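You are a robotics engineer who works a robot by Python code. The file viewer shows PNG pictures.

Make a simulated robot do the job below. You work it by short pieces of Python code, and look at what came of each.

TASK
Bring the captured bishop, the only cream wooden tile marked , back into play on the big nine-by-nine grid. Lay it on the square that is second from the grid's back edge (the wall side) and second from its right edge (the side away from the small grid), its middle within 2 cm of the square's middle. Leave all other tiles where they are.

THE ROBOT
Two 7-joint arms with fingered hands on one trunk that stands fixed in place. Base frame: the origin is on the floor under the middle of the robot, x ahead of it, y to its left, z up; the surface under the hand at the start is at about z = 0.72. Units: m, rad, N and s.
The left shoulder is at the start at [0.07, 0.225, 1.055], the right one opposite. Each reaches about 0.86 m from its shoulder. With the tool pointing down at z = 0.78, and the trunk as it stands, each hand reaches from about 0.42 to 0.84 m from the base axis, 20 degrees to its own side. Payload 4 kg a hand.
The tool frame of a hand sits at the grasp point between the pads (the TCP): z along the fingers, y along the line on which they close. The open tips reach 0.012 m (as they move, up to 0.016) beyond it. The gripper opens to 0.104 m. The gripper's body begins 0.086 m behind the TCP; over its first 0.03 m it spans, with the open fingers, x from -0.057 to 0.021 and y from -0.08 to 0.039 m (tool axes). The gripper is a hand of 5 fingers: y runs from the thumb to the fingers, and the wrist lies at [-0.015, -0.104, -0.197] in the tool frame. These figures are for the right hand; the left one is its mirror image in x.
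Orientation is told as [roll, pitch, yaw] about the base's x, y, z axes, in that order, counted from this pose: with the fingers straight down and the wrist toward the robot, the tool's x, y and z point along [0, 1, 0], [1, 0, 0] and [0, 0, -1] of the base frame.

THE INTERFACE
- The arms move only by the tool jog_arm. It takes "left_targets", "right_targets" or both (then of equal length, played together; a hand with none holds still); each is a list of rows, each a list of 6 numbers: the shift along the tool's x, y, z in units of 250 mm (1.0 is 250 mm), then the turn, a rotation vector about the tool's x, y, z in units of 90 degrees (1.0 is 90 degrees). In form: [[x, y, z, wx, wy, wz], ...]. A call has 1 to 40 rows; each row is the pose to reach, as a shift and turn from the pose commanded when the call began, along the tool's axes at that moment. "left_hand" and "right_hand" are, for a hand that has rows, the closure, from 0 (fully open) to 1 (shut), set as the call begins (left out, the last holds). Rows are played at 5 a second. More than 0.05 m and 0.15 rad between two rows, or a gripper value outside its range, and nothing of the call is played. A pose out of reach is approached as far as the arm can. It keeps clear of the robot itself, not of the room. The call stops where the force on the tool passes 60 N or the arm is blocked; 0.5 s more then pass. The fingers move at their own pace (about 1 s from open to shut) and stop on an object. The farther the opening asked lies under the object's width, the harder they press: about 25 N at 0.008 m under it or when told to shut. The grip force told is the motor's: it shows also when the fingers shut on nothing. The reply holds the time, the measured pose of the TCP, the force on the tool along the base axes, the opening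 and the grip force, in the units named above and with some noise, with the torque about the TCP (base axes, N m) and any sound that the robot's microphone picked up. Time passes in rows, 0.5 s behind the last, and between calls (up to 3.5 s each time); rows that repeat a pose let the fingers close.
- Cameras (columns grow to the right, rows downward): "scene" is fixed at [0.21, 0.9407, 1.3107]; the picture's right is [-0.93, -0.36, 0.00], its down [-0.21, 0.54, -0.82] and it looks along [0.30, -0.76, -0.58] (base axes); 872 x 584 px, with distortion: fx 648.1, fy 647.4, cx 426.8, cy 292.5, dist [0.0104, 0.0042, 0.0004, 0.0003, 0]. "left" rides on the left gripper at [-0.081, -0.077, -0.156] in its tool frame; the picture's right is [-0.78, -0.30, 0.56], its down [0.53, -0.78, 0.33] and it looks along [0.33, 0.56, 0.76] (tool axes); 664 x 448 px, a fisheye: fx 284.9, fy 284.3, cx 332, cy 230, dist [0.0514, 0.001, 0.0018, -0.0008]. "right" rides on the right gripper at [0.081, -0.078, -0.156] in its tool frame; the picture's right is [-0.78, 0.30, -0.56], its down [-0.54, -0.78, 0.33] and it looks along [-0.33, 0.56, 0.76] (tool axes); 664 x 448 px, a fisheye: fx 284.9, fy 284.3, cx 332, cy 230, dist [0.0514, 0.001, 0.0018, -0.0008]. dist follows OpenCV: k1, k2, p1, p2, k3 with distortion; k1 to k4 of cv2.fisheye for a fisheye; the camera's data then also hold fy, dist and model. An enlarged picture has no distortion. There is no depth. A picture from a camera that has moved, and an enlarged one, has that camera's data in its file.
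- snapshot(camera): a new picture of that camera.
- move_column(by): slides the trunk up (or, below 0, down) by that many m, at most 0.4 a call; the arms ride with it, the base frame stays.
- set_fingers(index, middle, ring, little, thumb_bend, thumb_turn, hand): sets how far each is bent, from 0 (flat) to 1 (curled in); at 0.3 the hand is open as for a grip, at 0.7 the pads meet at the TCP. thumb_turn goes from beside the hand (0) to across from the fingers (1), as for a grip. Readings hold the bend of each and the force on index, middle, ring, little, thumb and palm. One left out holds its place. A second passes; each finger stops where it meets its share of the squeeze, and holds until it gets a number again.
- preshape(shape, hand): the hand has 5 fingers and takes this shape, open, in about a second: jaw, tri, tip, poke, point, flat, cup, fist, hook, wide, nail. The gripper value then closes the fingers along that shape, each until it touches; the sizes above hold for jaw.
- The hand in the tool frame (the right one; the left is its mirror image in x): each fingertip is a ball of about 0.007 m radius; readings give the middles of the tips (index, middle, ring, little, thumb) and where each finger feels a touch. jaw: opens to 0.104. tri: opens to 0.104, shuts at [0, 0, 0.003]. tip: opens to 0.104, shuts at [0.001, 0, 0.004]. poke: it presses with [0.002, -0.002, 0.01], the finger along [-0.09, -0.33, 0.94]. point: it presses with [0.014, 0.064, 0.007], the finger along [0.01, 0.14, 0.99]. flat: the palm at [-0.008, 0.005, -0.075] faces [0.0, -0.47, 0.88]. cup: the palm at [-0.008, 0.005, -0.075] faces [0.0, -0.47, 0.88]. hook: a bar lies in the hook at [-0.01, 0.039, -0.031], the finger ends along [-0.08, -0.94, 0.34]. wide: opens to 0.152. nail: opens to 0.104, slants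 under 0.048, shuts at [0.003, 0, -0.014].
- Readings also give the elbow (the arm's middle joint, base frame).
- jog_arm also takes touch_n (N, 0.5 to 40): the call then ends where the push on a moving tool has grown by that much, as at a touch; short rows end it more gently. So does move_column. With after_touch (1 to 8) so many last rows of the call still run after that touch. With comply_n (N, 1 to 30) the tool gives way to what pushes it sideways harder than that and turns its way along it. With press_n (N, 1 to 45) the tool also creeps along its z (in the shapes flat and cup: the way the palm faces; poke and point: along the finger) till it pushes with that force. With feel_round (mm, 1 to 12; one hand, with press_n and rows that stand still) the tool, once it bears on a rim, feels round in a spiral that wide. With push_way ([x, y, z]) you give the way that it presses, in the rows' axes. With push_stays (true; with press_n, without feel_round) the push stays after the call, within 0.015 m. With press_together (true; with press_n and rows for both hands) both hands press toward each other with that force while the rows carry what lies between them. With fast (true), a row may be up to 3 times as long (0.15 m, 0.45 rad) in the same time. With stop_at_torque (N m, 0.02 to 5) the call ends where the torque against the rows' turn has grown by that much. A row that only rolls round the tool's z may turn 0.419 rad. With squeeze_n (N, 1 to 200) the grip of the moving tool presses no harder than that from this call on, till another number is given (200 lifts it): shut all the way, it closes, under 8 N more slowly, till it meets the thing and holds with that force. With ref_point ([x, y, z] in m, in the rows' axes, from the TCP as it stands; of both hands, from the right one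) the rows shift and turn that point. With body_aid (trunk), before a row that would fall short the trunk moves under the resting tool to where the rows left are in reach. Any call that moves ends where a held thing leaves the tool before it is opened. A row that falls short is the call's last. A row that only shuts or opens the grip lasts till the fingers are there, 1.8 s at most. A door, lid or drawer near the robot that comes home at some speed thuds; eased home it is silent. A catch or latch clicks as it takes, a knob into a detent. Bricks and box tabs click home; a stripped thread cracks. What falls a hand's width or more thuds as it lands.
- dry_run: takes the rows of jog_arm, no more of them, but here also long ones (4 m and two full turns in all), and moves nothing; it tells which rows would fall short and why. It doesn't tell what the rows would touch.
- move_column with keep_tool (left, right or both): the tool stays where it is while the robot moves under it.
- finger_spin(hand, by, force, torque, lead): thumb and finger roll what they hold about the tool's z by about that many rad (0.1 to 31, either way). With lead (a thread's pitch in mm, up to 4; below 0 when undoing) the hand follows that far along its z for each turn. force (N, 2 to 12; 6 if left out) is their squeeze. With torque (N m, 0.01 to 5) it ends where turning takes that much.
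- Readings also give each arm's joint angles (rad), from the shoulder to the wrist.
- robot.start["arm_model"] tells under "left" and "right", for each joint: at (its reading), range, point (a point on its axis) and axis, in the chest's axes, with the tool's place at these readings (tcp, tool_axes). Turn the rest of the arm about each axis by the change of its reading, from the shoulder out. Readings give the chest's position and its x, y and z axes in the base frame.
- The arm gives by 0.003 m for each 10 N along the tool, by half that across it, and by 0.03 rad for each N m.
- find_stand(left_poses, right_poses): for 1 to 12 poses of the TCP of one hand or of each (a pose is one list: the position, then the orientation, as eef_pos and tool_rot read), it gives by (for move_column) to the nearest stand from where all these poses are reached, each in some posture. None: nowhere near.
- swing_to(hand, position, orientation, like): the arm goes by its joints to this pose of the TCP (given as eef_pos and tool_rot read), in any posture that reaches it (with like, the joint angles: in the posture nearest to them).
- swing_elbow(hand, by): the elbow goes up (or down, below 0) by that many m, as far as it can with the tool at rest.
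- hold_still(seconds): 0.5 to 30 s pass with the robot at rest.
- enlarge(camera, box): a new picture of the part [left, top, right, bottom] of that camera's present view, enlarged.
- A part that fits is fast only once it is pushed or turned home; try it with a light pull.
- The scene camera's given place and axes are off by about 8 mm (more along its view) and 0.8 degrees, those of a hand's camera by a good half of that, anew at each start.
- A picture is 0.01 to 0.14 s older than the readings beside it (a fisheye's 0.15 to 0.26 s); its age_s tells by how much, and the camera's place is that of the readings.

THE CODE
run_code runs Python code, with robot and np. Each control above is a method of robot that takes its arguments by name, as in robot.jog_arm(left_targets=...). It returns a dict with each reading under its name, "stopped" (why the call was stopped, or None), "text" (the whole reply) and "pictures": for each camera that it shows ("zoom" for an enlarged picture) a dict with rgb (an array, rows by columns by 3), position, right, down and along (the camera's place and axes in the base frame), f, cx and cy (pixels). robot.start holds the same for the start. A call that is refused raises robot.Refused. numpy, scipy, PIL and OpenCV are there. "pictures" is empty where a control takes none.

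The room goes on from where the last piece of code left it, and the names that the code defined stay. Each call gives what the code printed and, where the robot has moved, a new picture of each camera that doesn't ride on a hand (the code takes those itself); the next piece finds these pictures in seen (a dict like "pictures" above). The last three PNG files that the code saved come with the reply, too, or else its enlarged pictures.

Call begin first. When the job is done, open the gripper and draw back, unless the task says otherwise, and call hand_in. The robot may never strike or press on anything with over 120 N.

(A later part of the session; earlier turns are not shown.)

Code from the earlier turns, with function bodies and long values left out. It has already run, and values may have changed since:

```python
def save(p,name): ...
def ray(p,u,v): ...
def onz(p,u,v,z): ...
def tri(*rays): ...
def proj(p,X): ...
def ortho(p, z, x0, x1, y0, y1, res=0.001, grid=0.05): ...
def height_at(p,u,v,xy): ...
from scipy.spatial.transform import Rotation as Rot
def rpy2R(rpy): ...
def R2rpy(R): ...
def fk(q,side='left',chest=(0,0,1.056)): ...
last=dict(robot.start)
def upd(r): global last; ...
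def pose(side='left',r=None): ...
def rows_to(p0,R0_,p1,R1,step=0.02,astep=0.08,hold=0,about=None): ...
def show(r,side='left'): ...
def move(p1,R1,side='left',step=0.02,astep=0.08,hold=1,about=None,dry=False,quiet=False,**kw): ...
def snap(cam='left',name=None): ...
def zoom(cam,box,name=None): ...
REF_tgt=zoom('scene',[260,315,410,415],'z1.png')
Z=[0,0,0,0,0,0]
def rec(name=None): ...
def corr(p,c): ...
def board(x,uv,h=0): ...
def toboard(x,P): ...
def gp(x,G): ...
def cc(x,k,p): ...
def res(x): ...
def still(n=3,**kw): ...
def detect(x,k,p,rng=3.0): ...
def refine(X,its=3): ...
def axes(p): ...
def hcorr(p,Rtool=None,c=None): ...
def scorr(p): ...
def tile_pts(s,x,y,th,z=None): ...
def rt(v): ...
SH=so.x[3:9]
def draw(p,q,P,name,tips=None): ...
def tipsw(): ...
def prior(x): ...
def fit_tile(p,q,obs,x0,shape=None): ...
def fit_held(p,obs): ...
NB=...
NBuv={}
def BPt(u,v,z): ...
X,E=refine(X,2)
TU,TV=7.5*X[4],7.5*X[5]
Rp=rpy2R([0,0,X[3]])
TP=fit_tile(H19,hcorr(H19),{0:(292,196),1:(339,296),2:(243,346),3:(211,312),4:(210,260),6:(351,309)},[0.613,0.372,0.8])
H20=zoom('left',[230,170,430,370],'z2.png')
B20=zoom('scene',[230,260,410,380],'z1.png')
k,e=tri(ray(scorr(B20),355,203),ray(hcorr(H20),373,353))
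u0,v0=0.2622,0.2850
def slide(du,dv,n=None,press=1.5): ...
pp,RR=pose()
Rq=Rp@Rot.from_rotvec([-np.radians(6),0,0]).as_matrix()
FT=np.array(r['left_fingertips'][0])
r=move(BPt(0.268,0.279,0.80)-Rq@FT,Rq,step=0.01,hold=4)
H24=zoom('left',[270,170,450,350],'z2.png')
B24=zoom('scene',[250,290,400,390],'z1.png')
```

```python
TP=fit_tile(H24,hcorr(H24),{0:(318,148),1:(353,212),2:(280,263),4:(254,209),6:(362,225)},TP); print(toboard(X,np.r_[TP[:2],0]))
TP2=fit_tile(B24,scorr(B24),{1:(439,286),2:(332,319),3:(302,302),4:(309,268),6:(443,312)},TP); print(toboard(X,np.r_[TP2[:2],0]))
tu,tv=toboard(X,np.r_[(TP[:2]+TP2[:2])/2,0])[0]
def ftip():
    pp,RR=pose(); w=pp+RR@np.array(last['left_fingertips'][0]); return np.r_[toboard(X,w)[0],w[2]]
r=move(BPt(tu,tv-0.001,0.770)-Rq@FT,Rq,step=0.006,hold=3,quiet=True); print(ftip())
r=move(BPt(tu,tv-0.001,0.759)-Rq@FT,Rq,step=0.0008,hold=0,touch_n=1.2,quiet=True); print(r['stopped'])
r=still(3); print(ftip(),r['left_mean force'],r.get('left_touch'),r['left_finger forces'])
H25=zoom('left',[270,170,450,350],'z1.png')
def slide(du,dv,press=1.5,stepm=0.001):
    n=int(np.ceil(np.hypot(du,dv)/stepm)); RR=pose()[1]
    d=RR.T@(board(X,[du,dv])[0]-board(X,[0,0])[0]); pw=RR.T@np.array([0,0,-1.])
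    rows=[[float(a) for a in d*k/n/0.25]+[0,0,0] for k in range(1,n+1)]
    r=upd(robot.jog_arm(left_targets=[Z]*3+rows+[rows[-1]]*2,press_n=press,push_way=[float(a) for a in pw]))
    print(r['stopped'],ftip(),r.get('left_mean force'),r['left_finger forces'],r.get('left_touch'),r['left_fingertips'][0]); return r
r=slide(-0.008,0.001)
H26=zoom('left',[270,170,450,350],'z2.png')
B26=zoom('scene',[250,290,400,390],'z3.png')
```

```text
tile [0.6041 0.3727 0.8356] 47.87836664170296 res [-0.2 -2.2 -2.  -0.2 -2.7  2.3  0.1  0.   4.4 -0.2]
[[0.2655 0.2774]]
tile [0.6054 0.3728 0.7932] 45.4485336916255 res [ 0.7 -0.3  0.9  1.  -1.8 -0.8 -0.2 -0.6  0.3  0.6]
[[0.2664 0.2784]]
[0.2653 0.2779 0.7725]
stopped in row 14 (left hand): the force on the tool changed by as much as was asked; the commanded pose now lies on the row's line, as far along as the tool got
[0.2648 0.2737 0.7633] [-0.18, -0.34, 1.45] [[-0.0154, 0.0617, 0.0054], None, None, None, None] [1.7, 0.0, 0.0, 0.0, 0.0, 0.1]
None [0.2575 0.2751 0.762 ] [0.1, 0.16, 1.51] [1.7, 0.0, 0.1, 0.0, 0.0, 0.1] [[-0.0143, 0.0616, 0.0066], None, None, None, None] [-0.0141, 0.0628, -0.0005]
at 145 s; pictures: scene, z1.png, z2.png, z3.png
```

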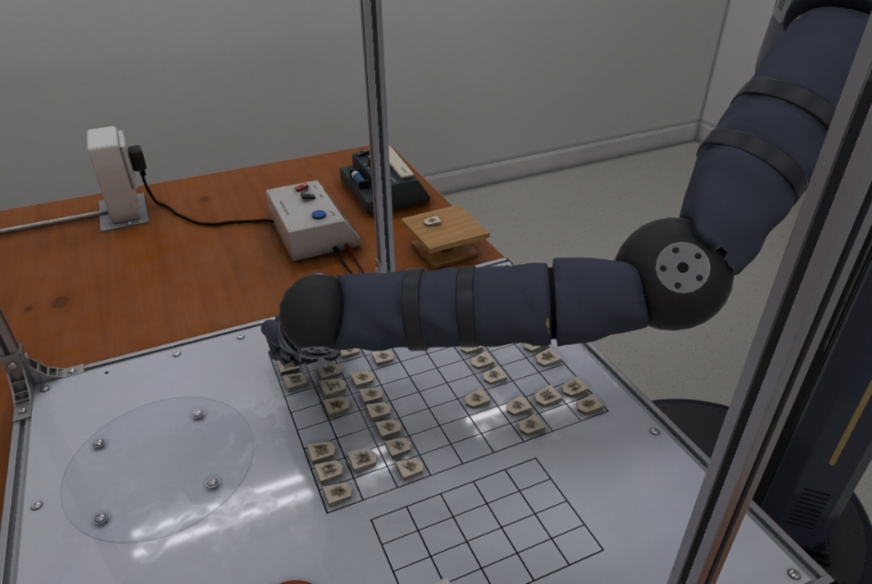

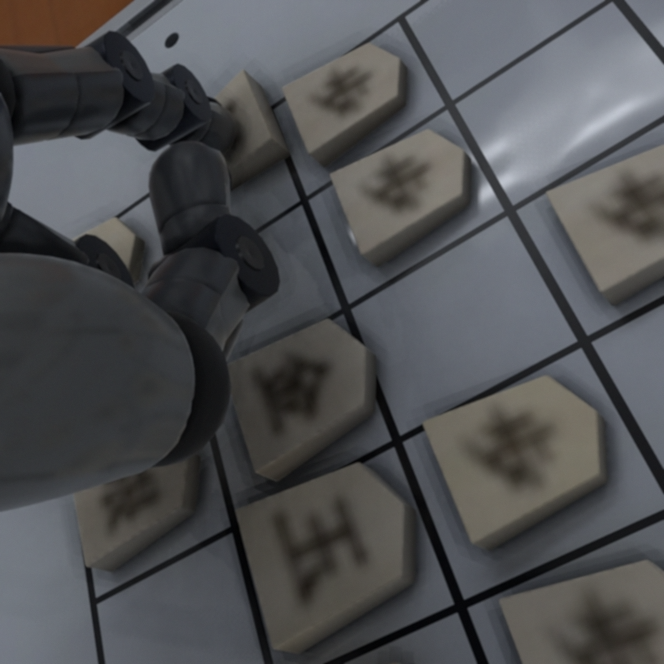

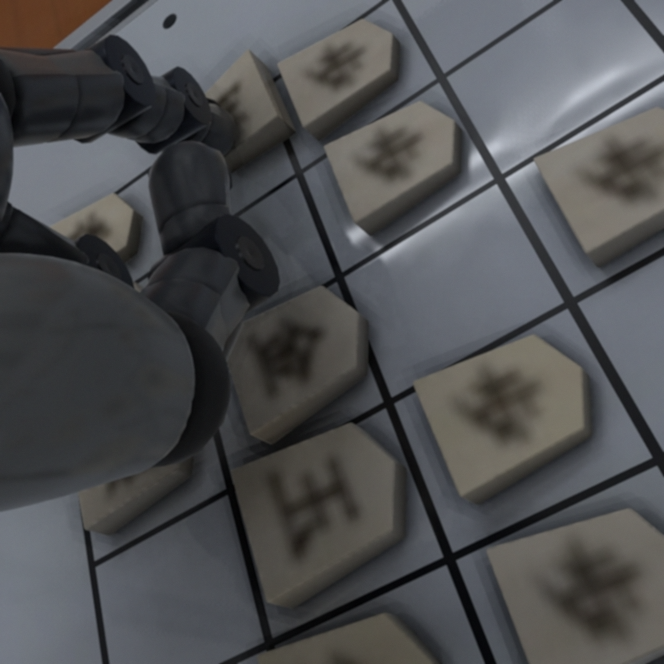

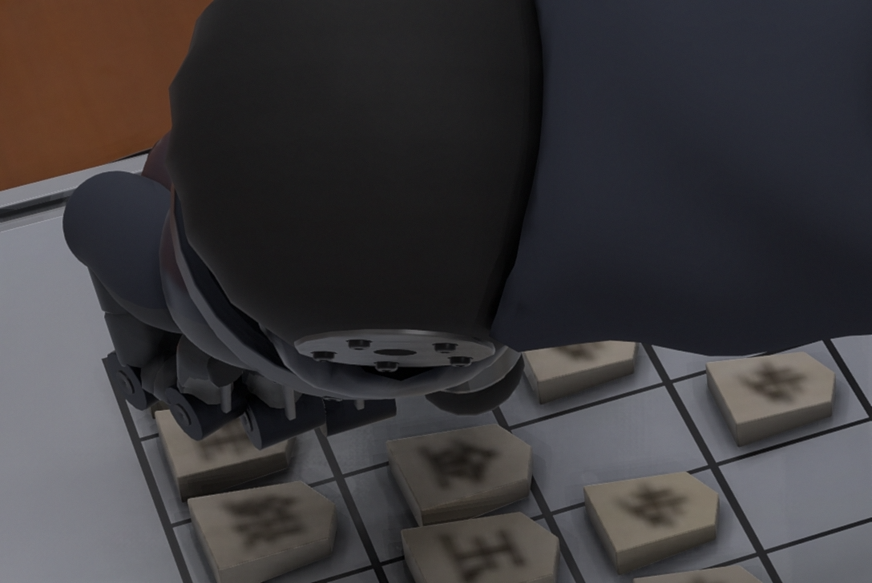

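```python
pp,RR=pose()
r=move(pp+[0,0,0.008],RR,step=0.003,hold=0,quiet=True)
r=move(pp+[0,0,0.05],RR,step=0.008,hold=0,quiet=True)
r=move(BPt(0.27,0.276,0.812),Rp,step=0.012,hold=1,quiet=True)
r=upd(robot.preshape(shape='jaw',hand='left'))
r=upd(robot.set_fingers(index=0.45,middle=0.45,ring=0.95,little=0.95,hand='left'))
r=upd(robot.set_fingers(thumb_bend=1.0,thumb_turn=0.93,hand='left'))
r=still(4); show(r); print(r['left_fingertips'],r['left_bend'])
H27=zoom('left',[250,170,450,370],'z2.png')
B27=zoom('scene',[240,270,420,390],'z1.png')
```

```text
t 154.0 stopped None
  eef_pos [0.6103, 0.3704, 0.8121]
  tool_rot [0.007, 0.001, -0.782]
  ft_force [-0.1, 0.0, 0.2]
  opening 0.0248
  grip_force 0.1
  finger forces [0.0, 0.0, 0.0, 0.0, 0.0, 0.0]
  joint angles [0.604, 0.656, -0.311, 1.107, 1.208, -1.203, -0.923]
  elbow [0.237, 0.4204, 1.0073]
  chest [-0.0013, 0.0, 1.2159]
[[-0.0061, 0.04, 0.004], [0.0116, 0.0392, 0.0033], [0.0283, 0.0163, 0.0005], [0.0385, 0.002, -0.0109], [-0.0098, 0.0007, -0.003]] [0.45, 0.45, 0.64, 0.71, 0.86, 0.97]
at 154 s; pictures: scene, z2.png, z1.png
```

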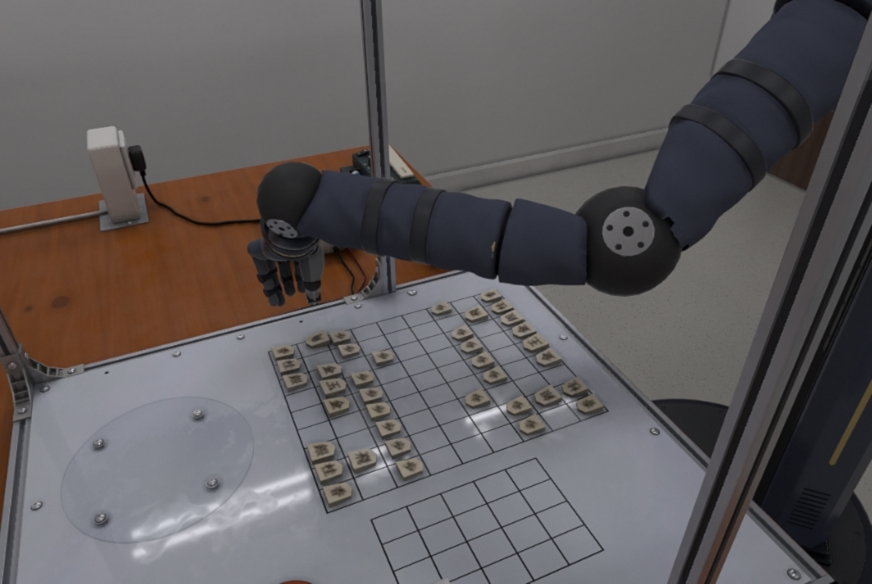

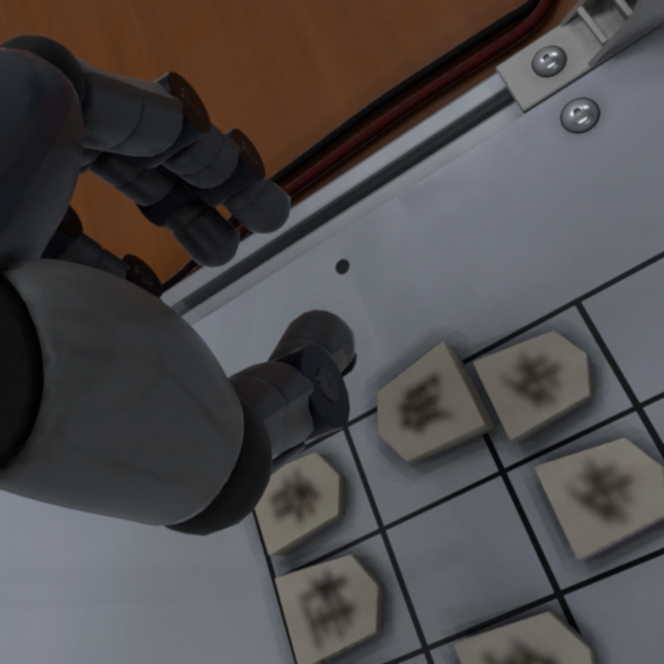

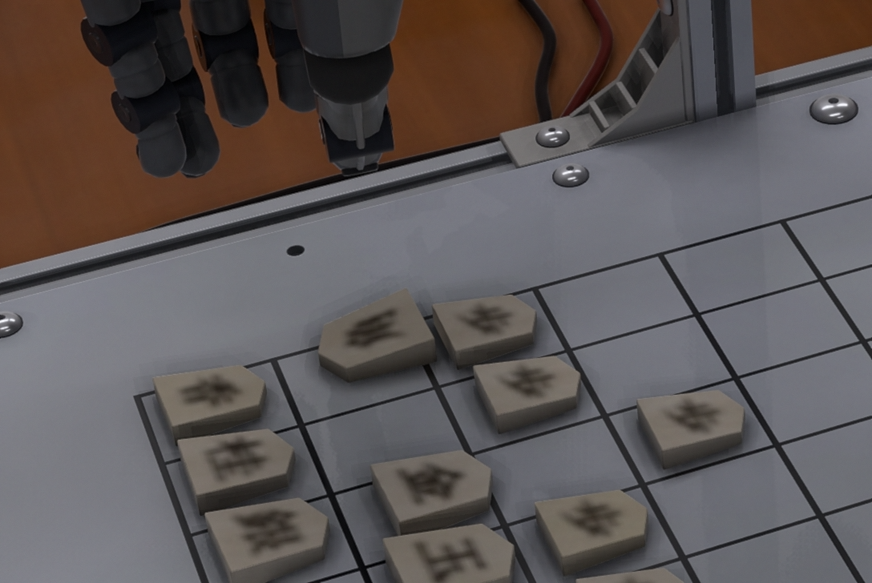

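```python
TP=fit_tile(H27,hcorr(H27),{0:(444,340),1:(483,415),2:(407,460),3:(379,433),4:(378,391),6:(494,428)},TP); print(toboard(X,np.r_[TP[:2],0]))
TP2=fit_tile(B27,scorr(B27),{0:(407,289),1:(433,338),2:(345,368),3:(319,353),4:(325,325),6:(437,361)},TP); print(toboard(X,np.r_[TP2[:2],0]))
print(np.round(toboard(X,tile_pts(SH,*TP2)[:5])*1000,1))
print('pawn base',[np.round(toboard(X,onz(scorr(B27),*a,X[2]+0.007))*1000,1) for a in [(432,304),(455,345)]])
pp,RR=pose()
r=move(pp+[0,0,0.02],RR,step=0.01,hold=1,quiet=True,squeeze_n=200)
r=upd(robot.preshape(shape='tri',hand='left')); print(r['left_fingertips'],r['left_bend'])
r=upd(robot.set_fingers(index=0.4,middle=0.4,thumb_bend=0.0,thumb_turn=0.0,hand='left')); print(r['left_fingertips'],r['left_bend'])
r=still(4); show(r); print(r['left_fingertips'],r['left_bend'])
H28=snap('left','z2.png')
B28=zoom('scene',[200,220,440,380],'z1.png')
```

```text
tile [0.6006 0.3709 0.8334] 47.75028021039688 res [-2.  -1.6  1.4  5.7  0.4 -0.8 -0.4 -0.3 -1.1 -0.2  1.3 -3.4]
[[0.2643 0.2737]]
tile [0.5996 0.3727 0.8061] 46.18441209192114 res [ 0.2 -1.2  1.4  1.   0.5  0.3 -1.4 -0.2 -0.9 -0.5  0.2  0.4]
[[0.2623 0.2742]]
[[274.9 259.6]
 [250.3 259.2]
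 [251.8 283.9]
 [262.1 289. ]
 [272.5 284.3]]
pawn base [array([[266.3, 255.2]]), array([[246.5, 254.6]])]
[[-0.0083, 0.0576, 0.0028], [0.0088, 0.0592, 0.004], [0.0252, -0.0075, -0.0537], [0.0349, -0.0111, -0.0592], [-0.0035, -0.0543, 0.0033]] [0.32, 0.3, 0.94, 0.95, 0.34, 0.95]
[[-0.0055, 0.0488, 0.0049], [0.0108, 0.046, 0.0037], [0.0235, -0.0085, -0.0547], [0.0361, -0.0081, -0.0617], [-0.0501, -0.0775, -0.0171]] [0.39, 0.4, 0.95, 0.96, 0.05, 0.66]
t 159.2 stopped None
  eef_pos [0.6087, 0.3693, 0.8307]
  tool_rot [0.007, 0.001, -0.782]
  ft_force [1.0, -0.4, -0.3]
  opening 0.1358
  grip_force 0.1
  finger forces [0.0, 0.0, 0.1, 0.0, 0.0, 0.0]
  joint angles [0.613, 0.677, -0.305, 1.154, 1.21, -1.236, -0.883]
  elbow [0.2346, 0.4277, 1.0119]
  chest [-0.0013, 0.0, 1.2159]
[[-0.0059, 0.0468, 0.0044], [0.0108, 0.046, 0.0037], [0.0235, -0.0085, -0.0547], [0.0361, -0.0081, -0.0617], [-0.0922, -0.0639, -0.0528]] [0.4, 0.4, 0.95, 0.96, 0.0, 0.29]
at 159 s; pictures: scene, z2.png, z1.png
```

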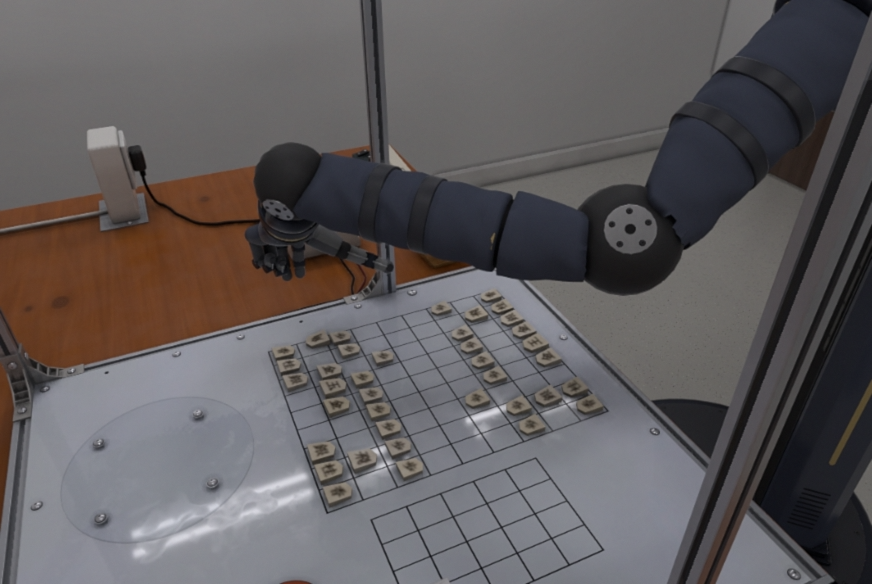

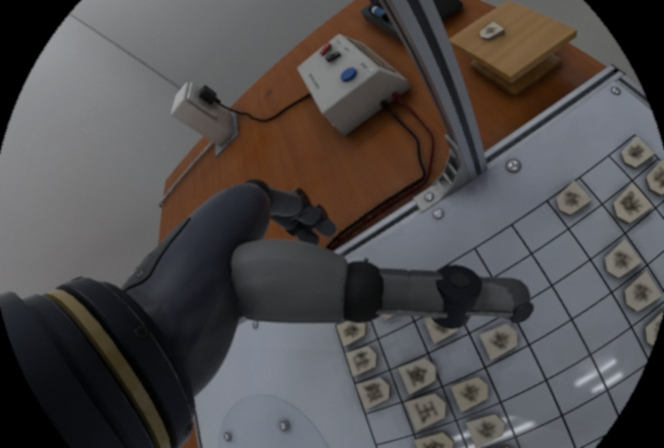

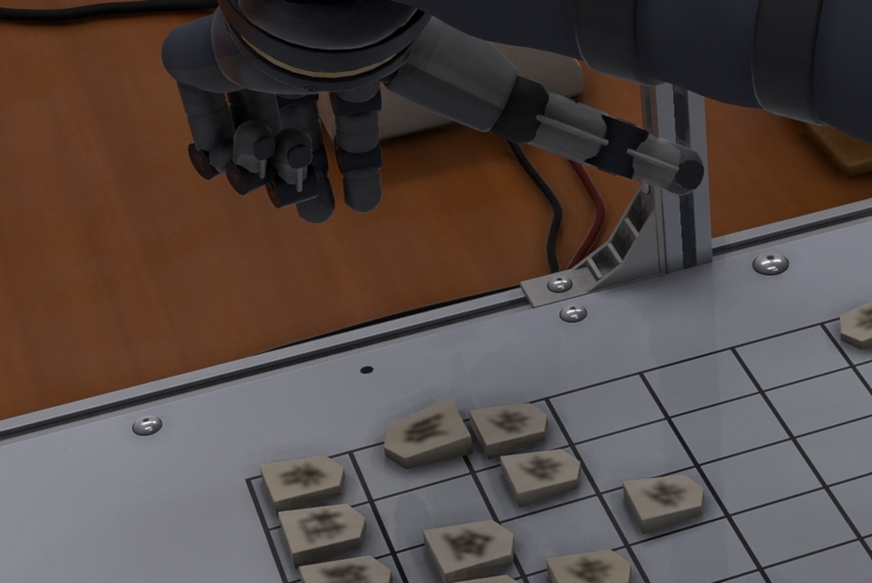

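```python
r=upd(robot.set_fingers(thumb_turn=0.5,hand='left')); r=still(5); print(r['left_fingertips'],r['left_bend'])
def ftips():
    pp,RR=pose(); w=pp+np.array(last['left_fingertips'])[:2]@RR.T; return np.c_[toboard(X,w),w[:,2]]
FM=np.array(last['left_fingertips'])[:2].mean(0)
def gof(u,v,z,Rr=None,**kw):
    Rr=Rp if Rr is None else Rr
    return move(BPt(u,v,z)-Rr@FM,Rr,quiet=True,**kw)
gof(0.289,0.272,0.785,step=0.01,hold=1); r=gof(0.289,0.272,0.766,step=0.005,hold=3); print(ftips())
r=gof(0.289,0.272,0.754,step=0.0008,hold=0,touch_n=1.2); print(r['stopped'])
r=still(3); print(ftips(),r['left_mean force'],r.get('left_touch'),r['left_finger forces'])
H29=zoom('left',[270,170,430,330]); B29=zoom('scene',[250,290,400,390])
def tips2():
    pp,RR=pose(); return (pp+np.array(last['left_fingertips'])@RR.T)[:2]
draw(H29,hcorr(H29),tile_pts(SH,*TP2),'z2.png',tips2()); draw(B29,scorr(B29),tile_pts(SH,*TP2),'z1.png',tips2())
```

```text
[[-0.0059, 0.0468, 0.0044], [0.0108, 0.046, 0.0037], [0.0235, -0.0085, -0.0547], [0.0361, -0.0081, -0.0617], [-0.0721, -0.074, -0.032]] [0.4, 0.4, 0.95, 0.96, 0.01, 0.48]
[[0.2889 0.2637 0.7665]
 [0.2882 0.2804 0.7671]]
stopped in row 13 (left hand): the force on the tool changed by as much as was asked; the commanded pose now lies on the row's line, as far along as the tool got
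[[0.2902 0.2634 0.7577]
 [0.2902 0.2788 0.7575]] [-0.09, -0.1, 0.97] [None, [0.0102, 0.047, 0.0126], None, None, None] [0.0, 2.4, 0.0, 0.0, 0.0, 0.1]
at 169 s; pictures: scene, z2.png, z1.png
```

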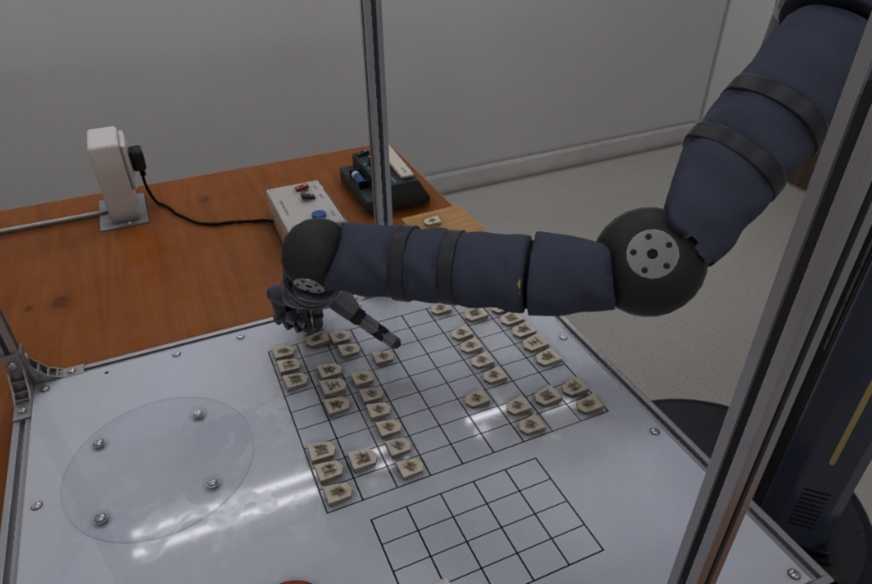

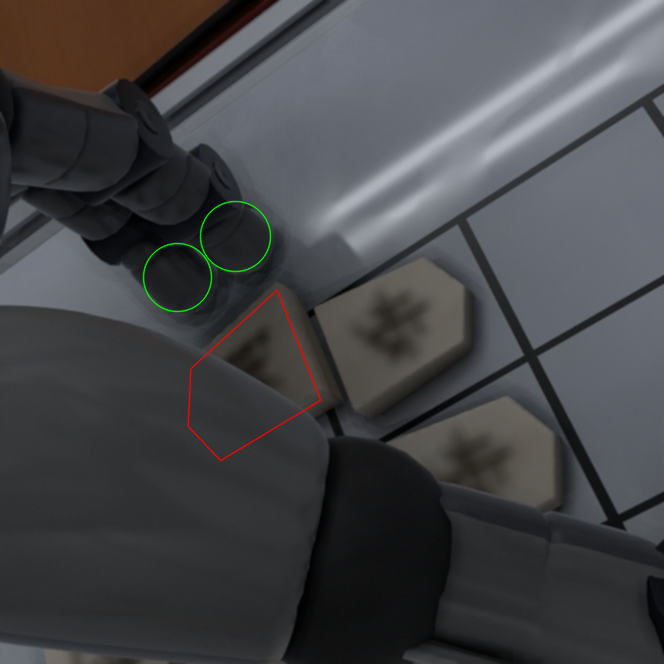

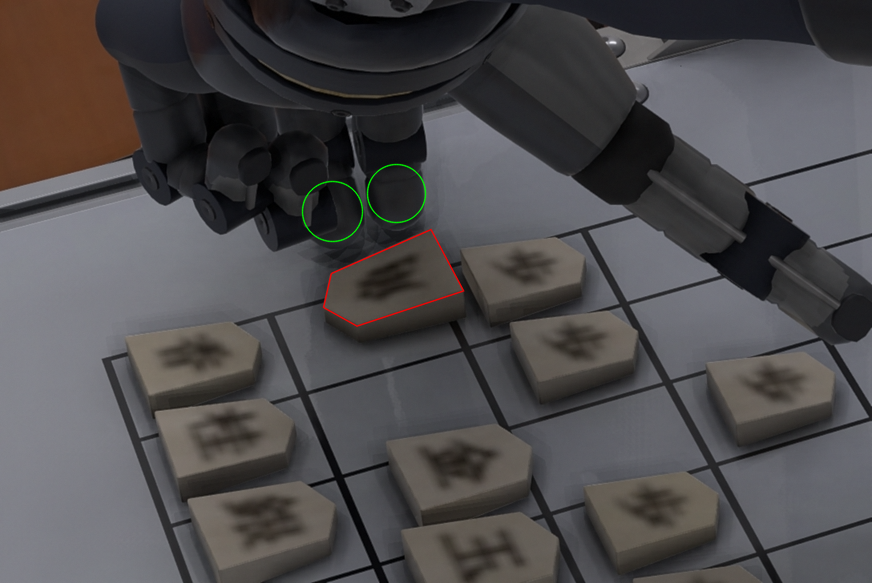

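```python
def rel(path,stepm=0.001,hold=2,**kw):
    RR=pose()[1]; rows=[]; cur=np.zeros(3)
    for du,dv,dz in path:
        d=board(X,[du,dv])[0]-board(X,[0,0])[0]+[0,0,dz]
        n=int(np.ceil(np.linalg.norm(d)/stepm))
        for k in range(1,n+1): rows.append([float(a) for a in RR.T@(cur+d*k/n)/0.25]+[0,0,0])
        cur=cur+d
    r=upd(robot.jog_arm(left_targets=rows+[rows[-1]]*hold,**kw))
    print(r['stopped'],ftips(),r.get('left_mean force'),r['left_finger forces']); return r
r=rel([(0,0,0.0008),(-0.008,0.0005,0),(-0.007,0.0022,0)],touch_n=3)
H30=zoom('left',[270,170,430,330],'z2.png'); B30=zoom('scene',[250,290,400,390],'z1.png')
```

```text
None [[0.2744 0.2662 0.758 ]
 [0.2738 0.2823 0.7585]] [-0.18, 0.07, -0.14] [0.0, 0.1, 0.0, 0.1, 0.0, 0.1]
at 173 s; pictures: scene, z2.png, z1.png
```

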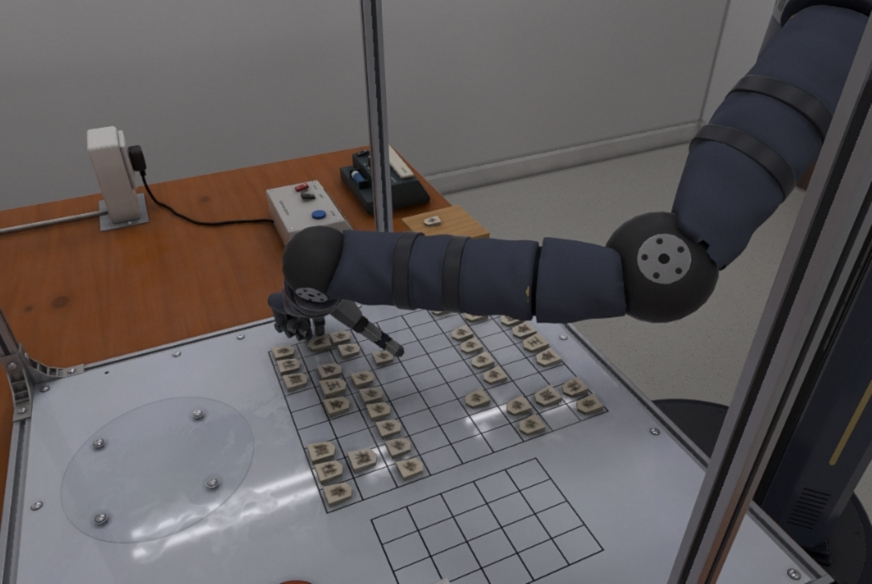

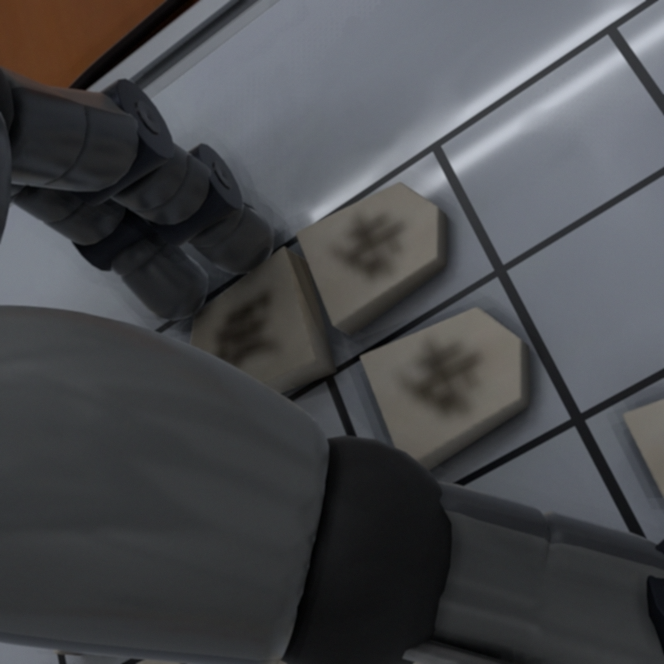

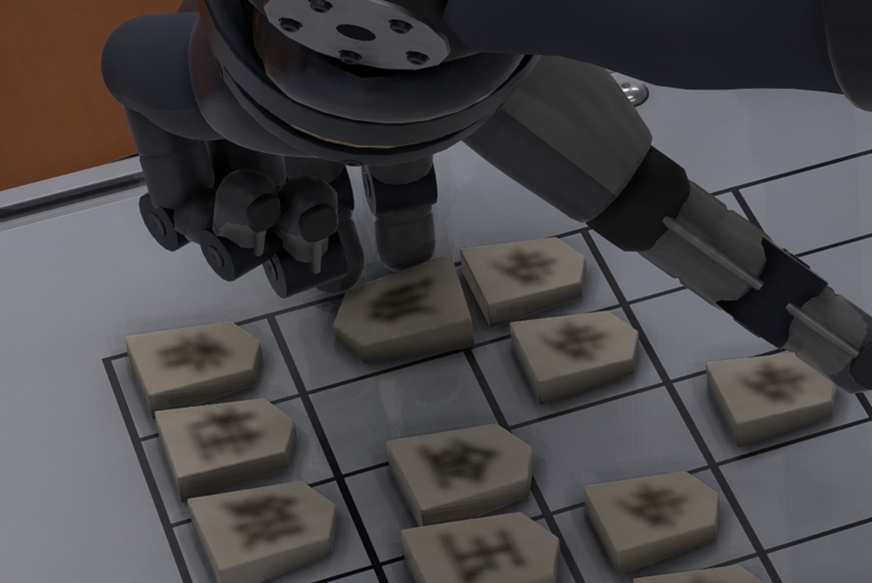

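```python
def rep(TP):
    print('centre uv',np.round(toboard(X,np.r_[TP[:2],0])*1000,1),'turn',round(np.degrees(TP[2]-X[3])-90,1),'corners',np.round(toboard(X,tile_pts(SH,*TP)[:5])*1000,1).tolist())
TP2=fit_tile(B30,scorr(B30),{0:(451,256),1:(472,317),2:(363,347),3:(333,324),4:(346,292),6:(474,345)},TP2); rep(TP2)
H31=zoom('left',[290,205,380,295]); B31=zoom('scene',[295,320,370,370])
draw(H31,hcorr(H31),tile_pts(SH,*TP2),'z2.png',tips2()); draw(B31,scorr(B31),tile_pts(SH,*TP2),'z1.png',tips2())
qs=scorr(REF_tgt)
for k,o in NB.items():
    NBuv[k]=np.array([toboard(X,onz(qs,*o[i],X[2]+h))[0] for i,h in zip(range(5),[0.0068,0.0068,0.0045,0.004,0.0045])]); print(k,np.round(NBuv[k]*1000,1).tolist())
print(TU,TV)
```

```text
tile [0.5931 0.3787 0.6954] 39.8442738210584 res [-0.7 -2.7 -0.2  1.7 -0.7 -0.2  0.   1.2  0.3 -0.9  1.2  0.7]
centre uv [[253.5 273.9]] turn -5.4 corners [[264.4, 258.0], [239.8, 260.3], [244.1, 284.7], [254.9, 288.6], [264.7, 282.8]]
lance [[267.8, 332.3], [249.6, 332.0], [247.3, 310.7], [256.9, 304.7], [265.1, 309.0]]
knight [[238.9, 332.4], [219.5, 331.9], [217.4, 310.4], [227.2, 304.6], [236.5, 308.9]]
gold [[209.3, 288.6], [189.9, 287.5], [188.0, 265.1], [198.3, 259.4], [207.0, 264.8]]
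pawn1 [[266.1, 255.1], [246.9, 254.7], [245.1, 233.7], [255.0, 228.8], [263.9, 232.8]]
pawn2 [[235.9, 252.7], [216.6, 252.3], [214.7, 231.2], [224.6, 226.5], [233.8, 230.5]]
0.22527996458173072 0.28135307636688284
at 173 s; pictures: z2.png, z1.png
```

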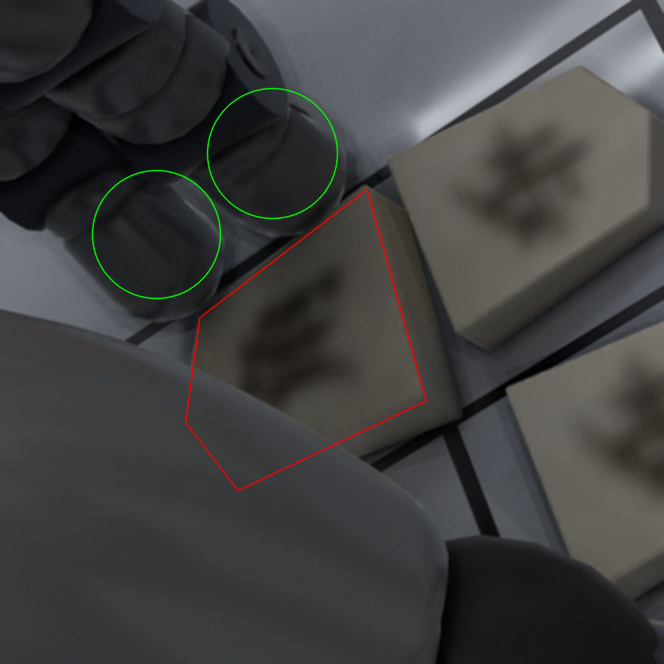

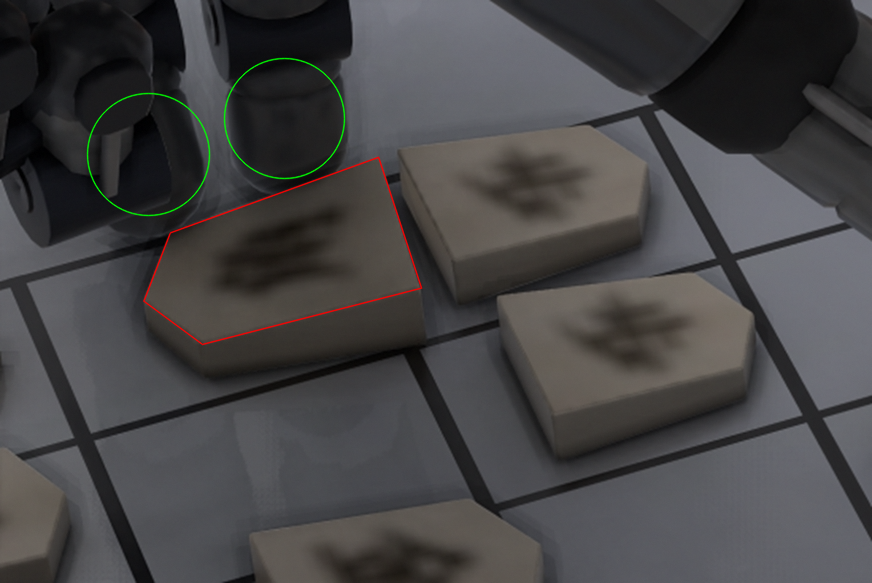

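```python
r=rel([(-0.007,0.0015,0)],touch_n=3)
H32=zoom('left',[290,205,380,295],'z2.png'); B32=zoom('scene',[295,320,370,370],'z1.png')
```

```text
None [[0.2673 0.2662 0.7581]
 [0.2668 0.2823 0.7586]] [0.04, 0.54, 0.17] [0.1, 0.0, 0.0, 0.1, 0.0, 0.0]
at 175 s; pictures: scene, z2.png, z1.png
```

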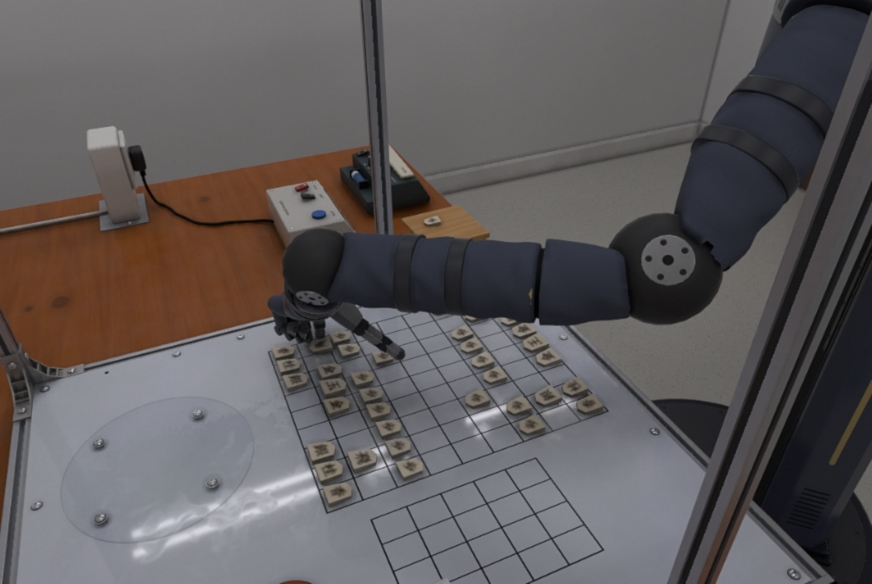

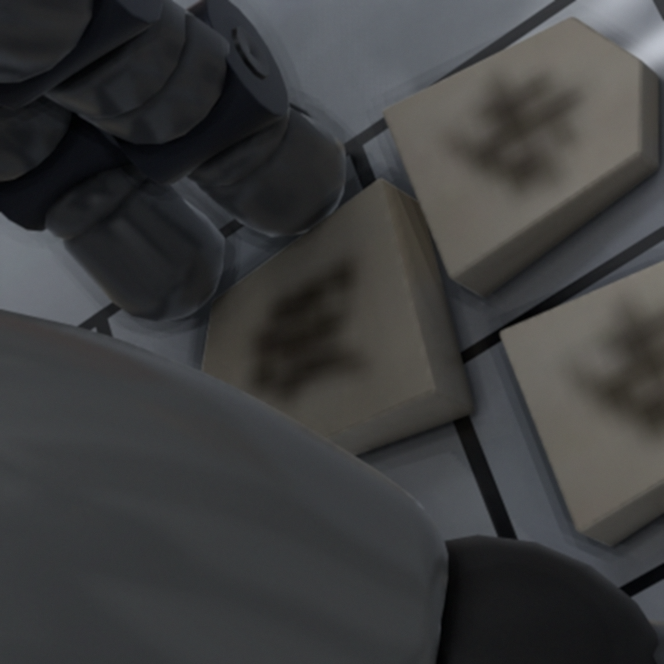

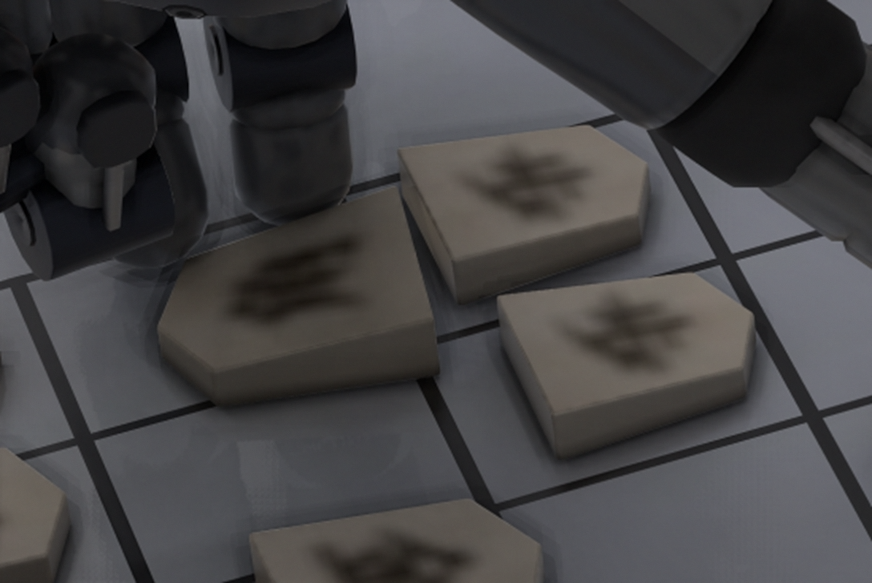

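```python
TP2=fit_tile(B32,scorr(B32),{0:(398,184),1:(434,318),2:(212,370),3:(159,326),4:(186,258),6:(439,374),7:(215,406)},TP2); rep(TP2)
TP=fit_tile(H32,hcorr(H32),{0:(381,179),1:(433,391),4:(213,301),6:(472,414)},TP2); rep(TP)
```

```text
tile [0.5892 0.3824 0.6593] 37.77245355542674 res [-0.5  1.4 -0.9  1.2  0.2  0.8 -2.6 -0.5  0.4 -1.1  1.  -0.6  2.4 -1.2]
centre uv [[248.1 273.7]] turn -7.4 corners [[258.4, 257.5], [234.0, 260.7], [239.1, 284.9], [250.0, 288.4], [259.7, 282.2]]
tile [0.5887 0.3823 0.6593] 37.77704273694073 res [-0.   0.  -0.   1.4 -1.5 -0.7  1.3 -1. ]
centre uv [[247.8 273.4]] turn -7.4 corners [[258.1, 257.1], [233.6, 260.3], [238.8, 284.6], [249.7, 288.1], [259.3, 281.9]]
at 175 s; pictures: none, as the robot has not moved
```

```python
r=rel([(0.003,0,0),(0,0.005,0)],hold=3)
ft=ftips()[0]
dv=0.2712-ft[1]
r=rel([(-0.002,dv,0),(-0.008,0.002,0)],touch_n=3)
H33=zoom('left',[290,205,380,295],'z2.png'); B33=zoom('scene',[295,320,370,370],'z1.png')
```

```text
None [[0.2696 0.2729 0.7586]
 [0.2691 0.289  0.7591]] [-0.04, -0.09, 0.16] [0.0, 0.0, 0.1, 0.1, 0.1, 0.1]
None [[0.2614 0.2743 0.7588]
 [0.2608 0.2904 0.7593]] [0.02, 0.01, -0.21] [0.1, 0.0, 0.1, 0.0, 0.0, 0.0]
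at 181 s; pictures: scene, z2.png, z1.png
```

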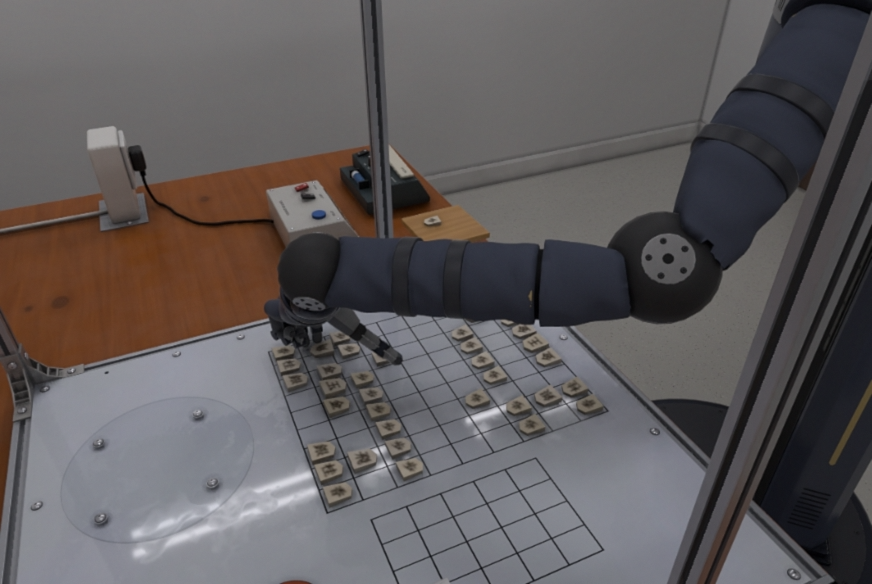

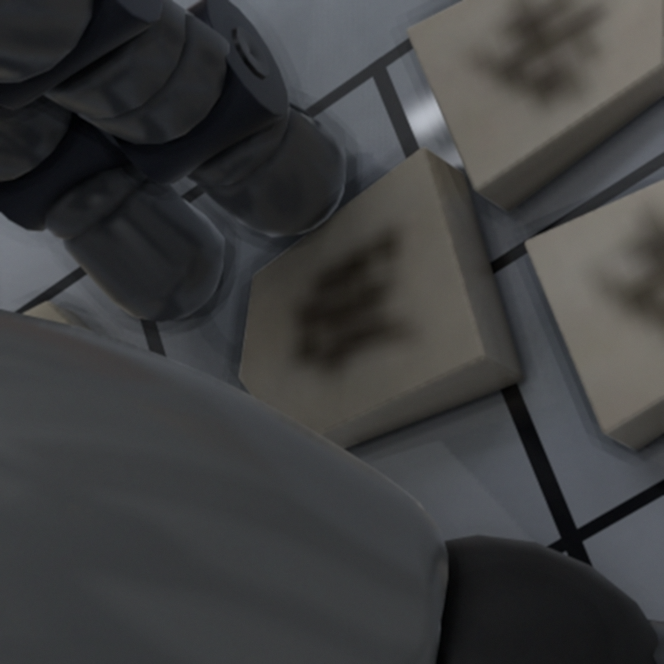

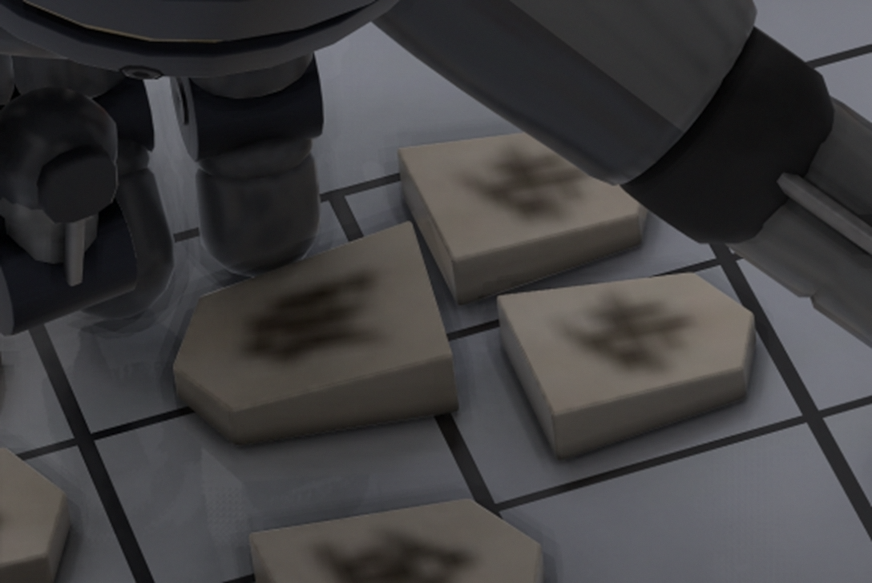

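```python
TP2=fit_tile(B33,scorr(B33),{0:(411,222),1:(451,356),2:(233,413),3:(174,367),4:(200,297),6:(459,410),7:(238,445)},TP2); rep(TP2)
TP=fit_tile(H33,hcorr(H33),{0:(423,148),1:(485,356),3:(239,376),4:(253,275),6:(522,380)},TP2); rep(TP)
```

```text
tile [0.5841 0.3877 0.6867] 39.34748844006443 res [ 0.1 -0.4  2.3 -0.1 -1.4 -1.2 -1.1  0.1  0.2  0.4  1.2  0.2 -1.3  0.9]
centre uv [[240.8 273.9]] turn -5.9 corners [[251.5, 258.0], [227.0, 260.5], [231.5, 284.8], [242.3, 288.6], [252.1, 282.7]]
tile [0.5841 0.3872 0.6813] 39.03548084100483 res [ 1.4 -2.1 -0.8  1.5 -1.6  2.4 -0.7 -1.2  1.4 -0.8]
centre uv [[241.1 273.6]] turn -6.2 corners [[251.8, 257.5], [227.2, 260.2], [231.9, 284.5], [242.7, 288.3], [252.5, 282.3]]
at 181 s; pictures: none, as the robot has not moved
```

```python
r=rel([(-0.008,0.0003,0)],touch_n=3)
H34=zoom('left',[290,205,380,295],'z2.png'); B34=zoom('scene',[295,328,370,378],'z1.png')
```

```text
None [[0.2528 0.2751 0.76  ]
 [0.2522 0.2912 0.7605]] [-0.17, -0.41, -0.01] [0.2, 0.0, 0.0, 0.0, 0.0, 0.1]
at 183 s; pictures: scene, z2.png, z1.png
```

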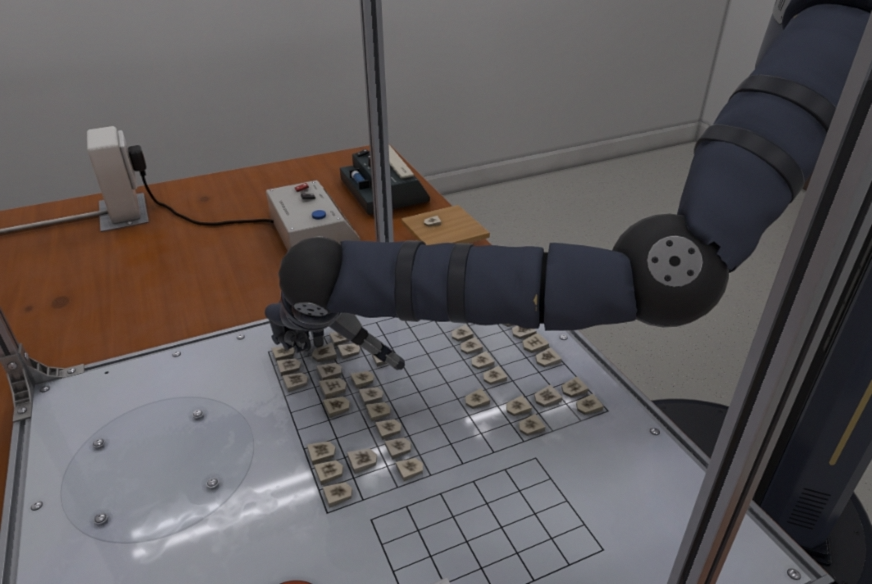

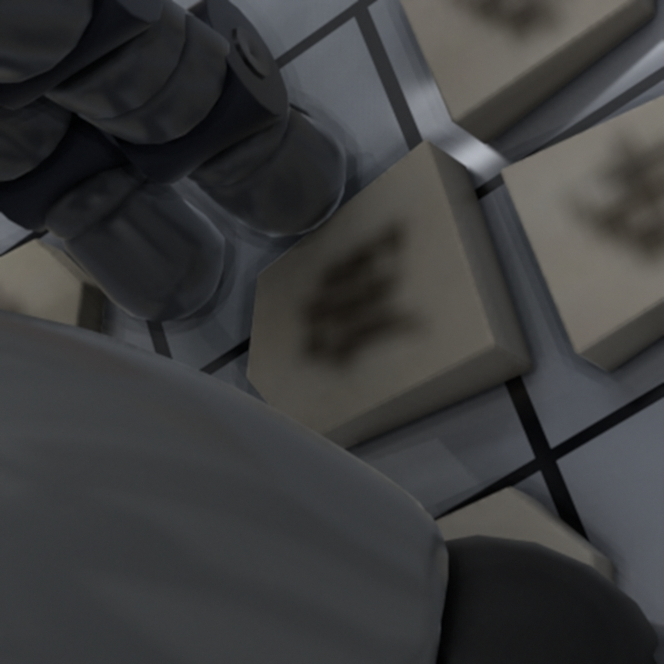

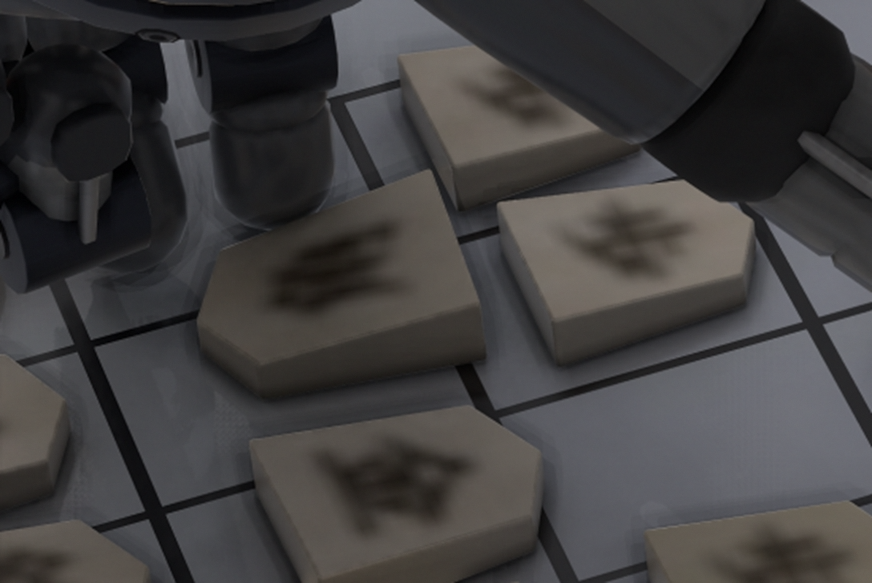

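```python
TP2=fit_tile(B34,scorr(B34),{0:(429,169),1:(480,302),2:(258,365),3:(197,319),4:(219,250),6:(487,358),7:(262,398)},TP2); rep(TP2)
TP=fit_tile(H34,hcorr(H34),{0:(427,140),1:(495,345),3:(247,376),4:(258,274),6:(532,369)},TP2); rep(TP)
```

```text
tile [0.5781 0.3934 0.7209] 41.30206270082189 res [ 0.6 -0.6  0.1  0.8 -0.2 -0.8 -1.5  1.4  0.3 -0.6 -0.2 -0.7  0.8  0.4]
centre uv [[232.5 273.7]] turn -3.9 corners [[243.8, 258.1], [219.1, 259.8], [222.8, 284.3], [233.5, 288.5], [243.5, 282.9]]
tile [0.577  0.3921 0.7122] 40.80852254184056 res [ 0.8 -1.8 -0.1  1.3 -2.2  1.8 -1.  -1.2  1.9 -0.4]
centre uv [[232.6 272.1]] turn -4.4 corners [[243.8, 256.4], [219.1, 258.3], [223.0, 282.8], [233.7, 286.8], [243.7, 281.2]]
at 183 s; pictures: none, as the robot has not moved
```

```python
r=rel([(-0.005,0.0003,-0.0007)],touch_n=3)
B35=zoom('scene',[295,328,370,378],'z3.png')
r=rel([(0.004,0,0),(0.002,0,0.012)],stepm=0.002,hold=0)
r=rel([(0,0,0.06)],stepm=0.008,hold=3)
B36=zoom('scene',[260,315,410,415],'z1.png')
B37=zoom('scene',[295,328,370,378],'z2.png')
```

```text
None [[0.2463 0.2733 0.7583]
 [0.2457 0.2894 0.7588]] [0.11, 0.33, 0.4] [0.1, 0.2, 0.0, 0.0, 0.0, 0.0]
None [[0.2529 0.2744 0.7682]
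 [0.2523 0.2905 0.7687]] None [0.0, 0.0, 0.0, 0.1, 0.0, 0.0]
None [[0.2538 0.2744 0.8292]
 [0.2532 0.2905 0.8297]] [-0.39, 0.0, 0.06] [0.0, 0.1, 0.0, 0.0, 0.0, 0.1]
at 189 s; pictures: scene, z3.png, z1.png, z2.png
```

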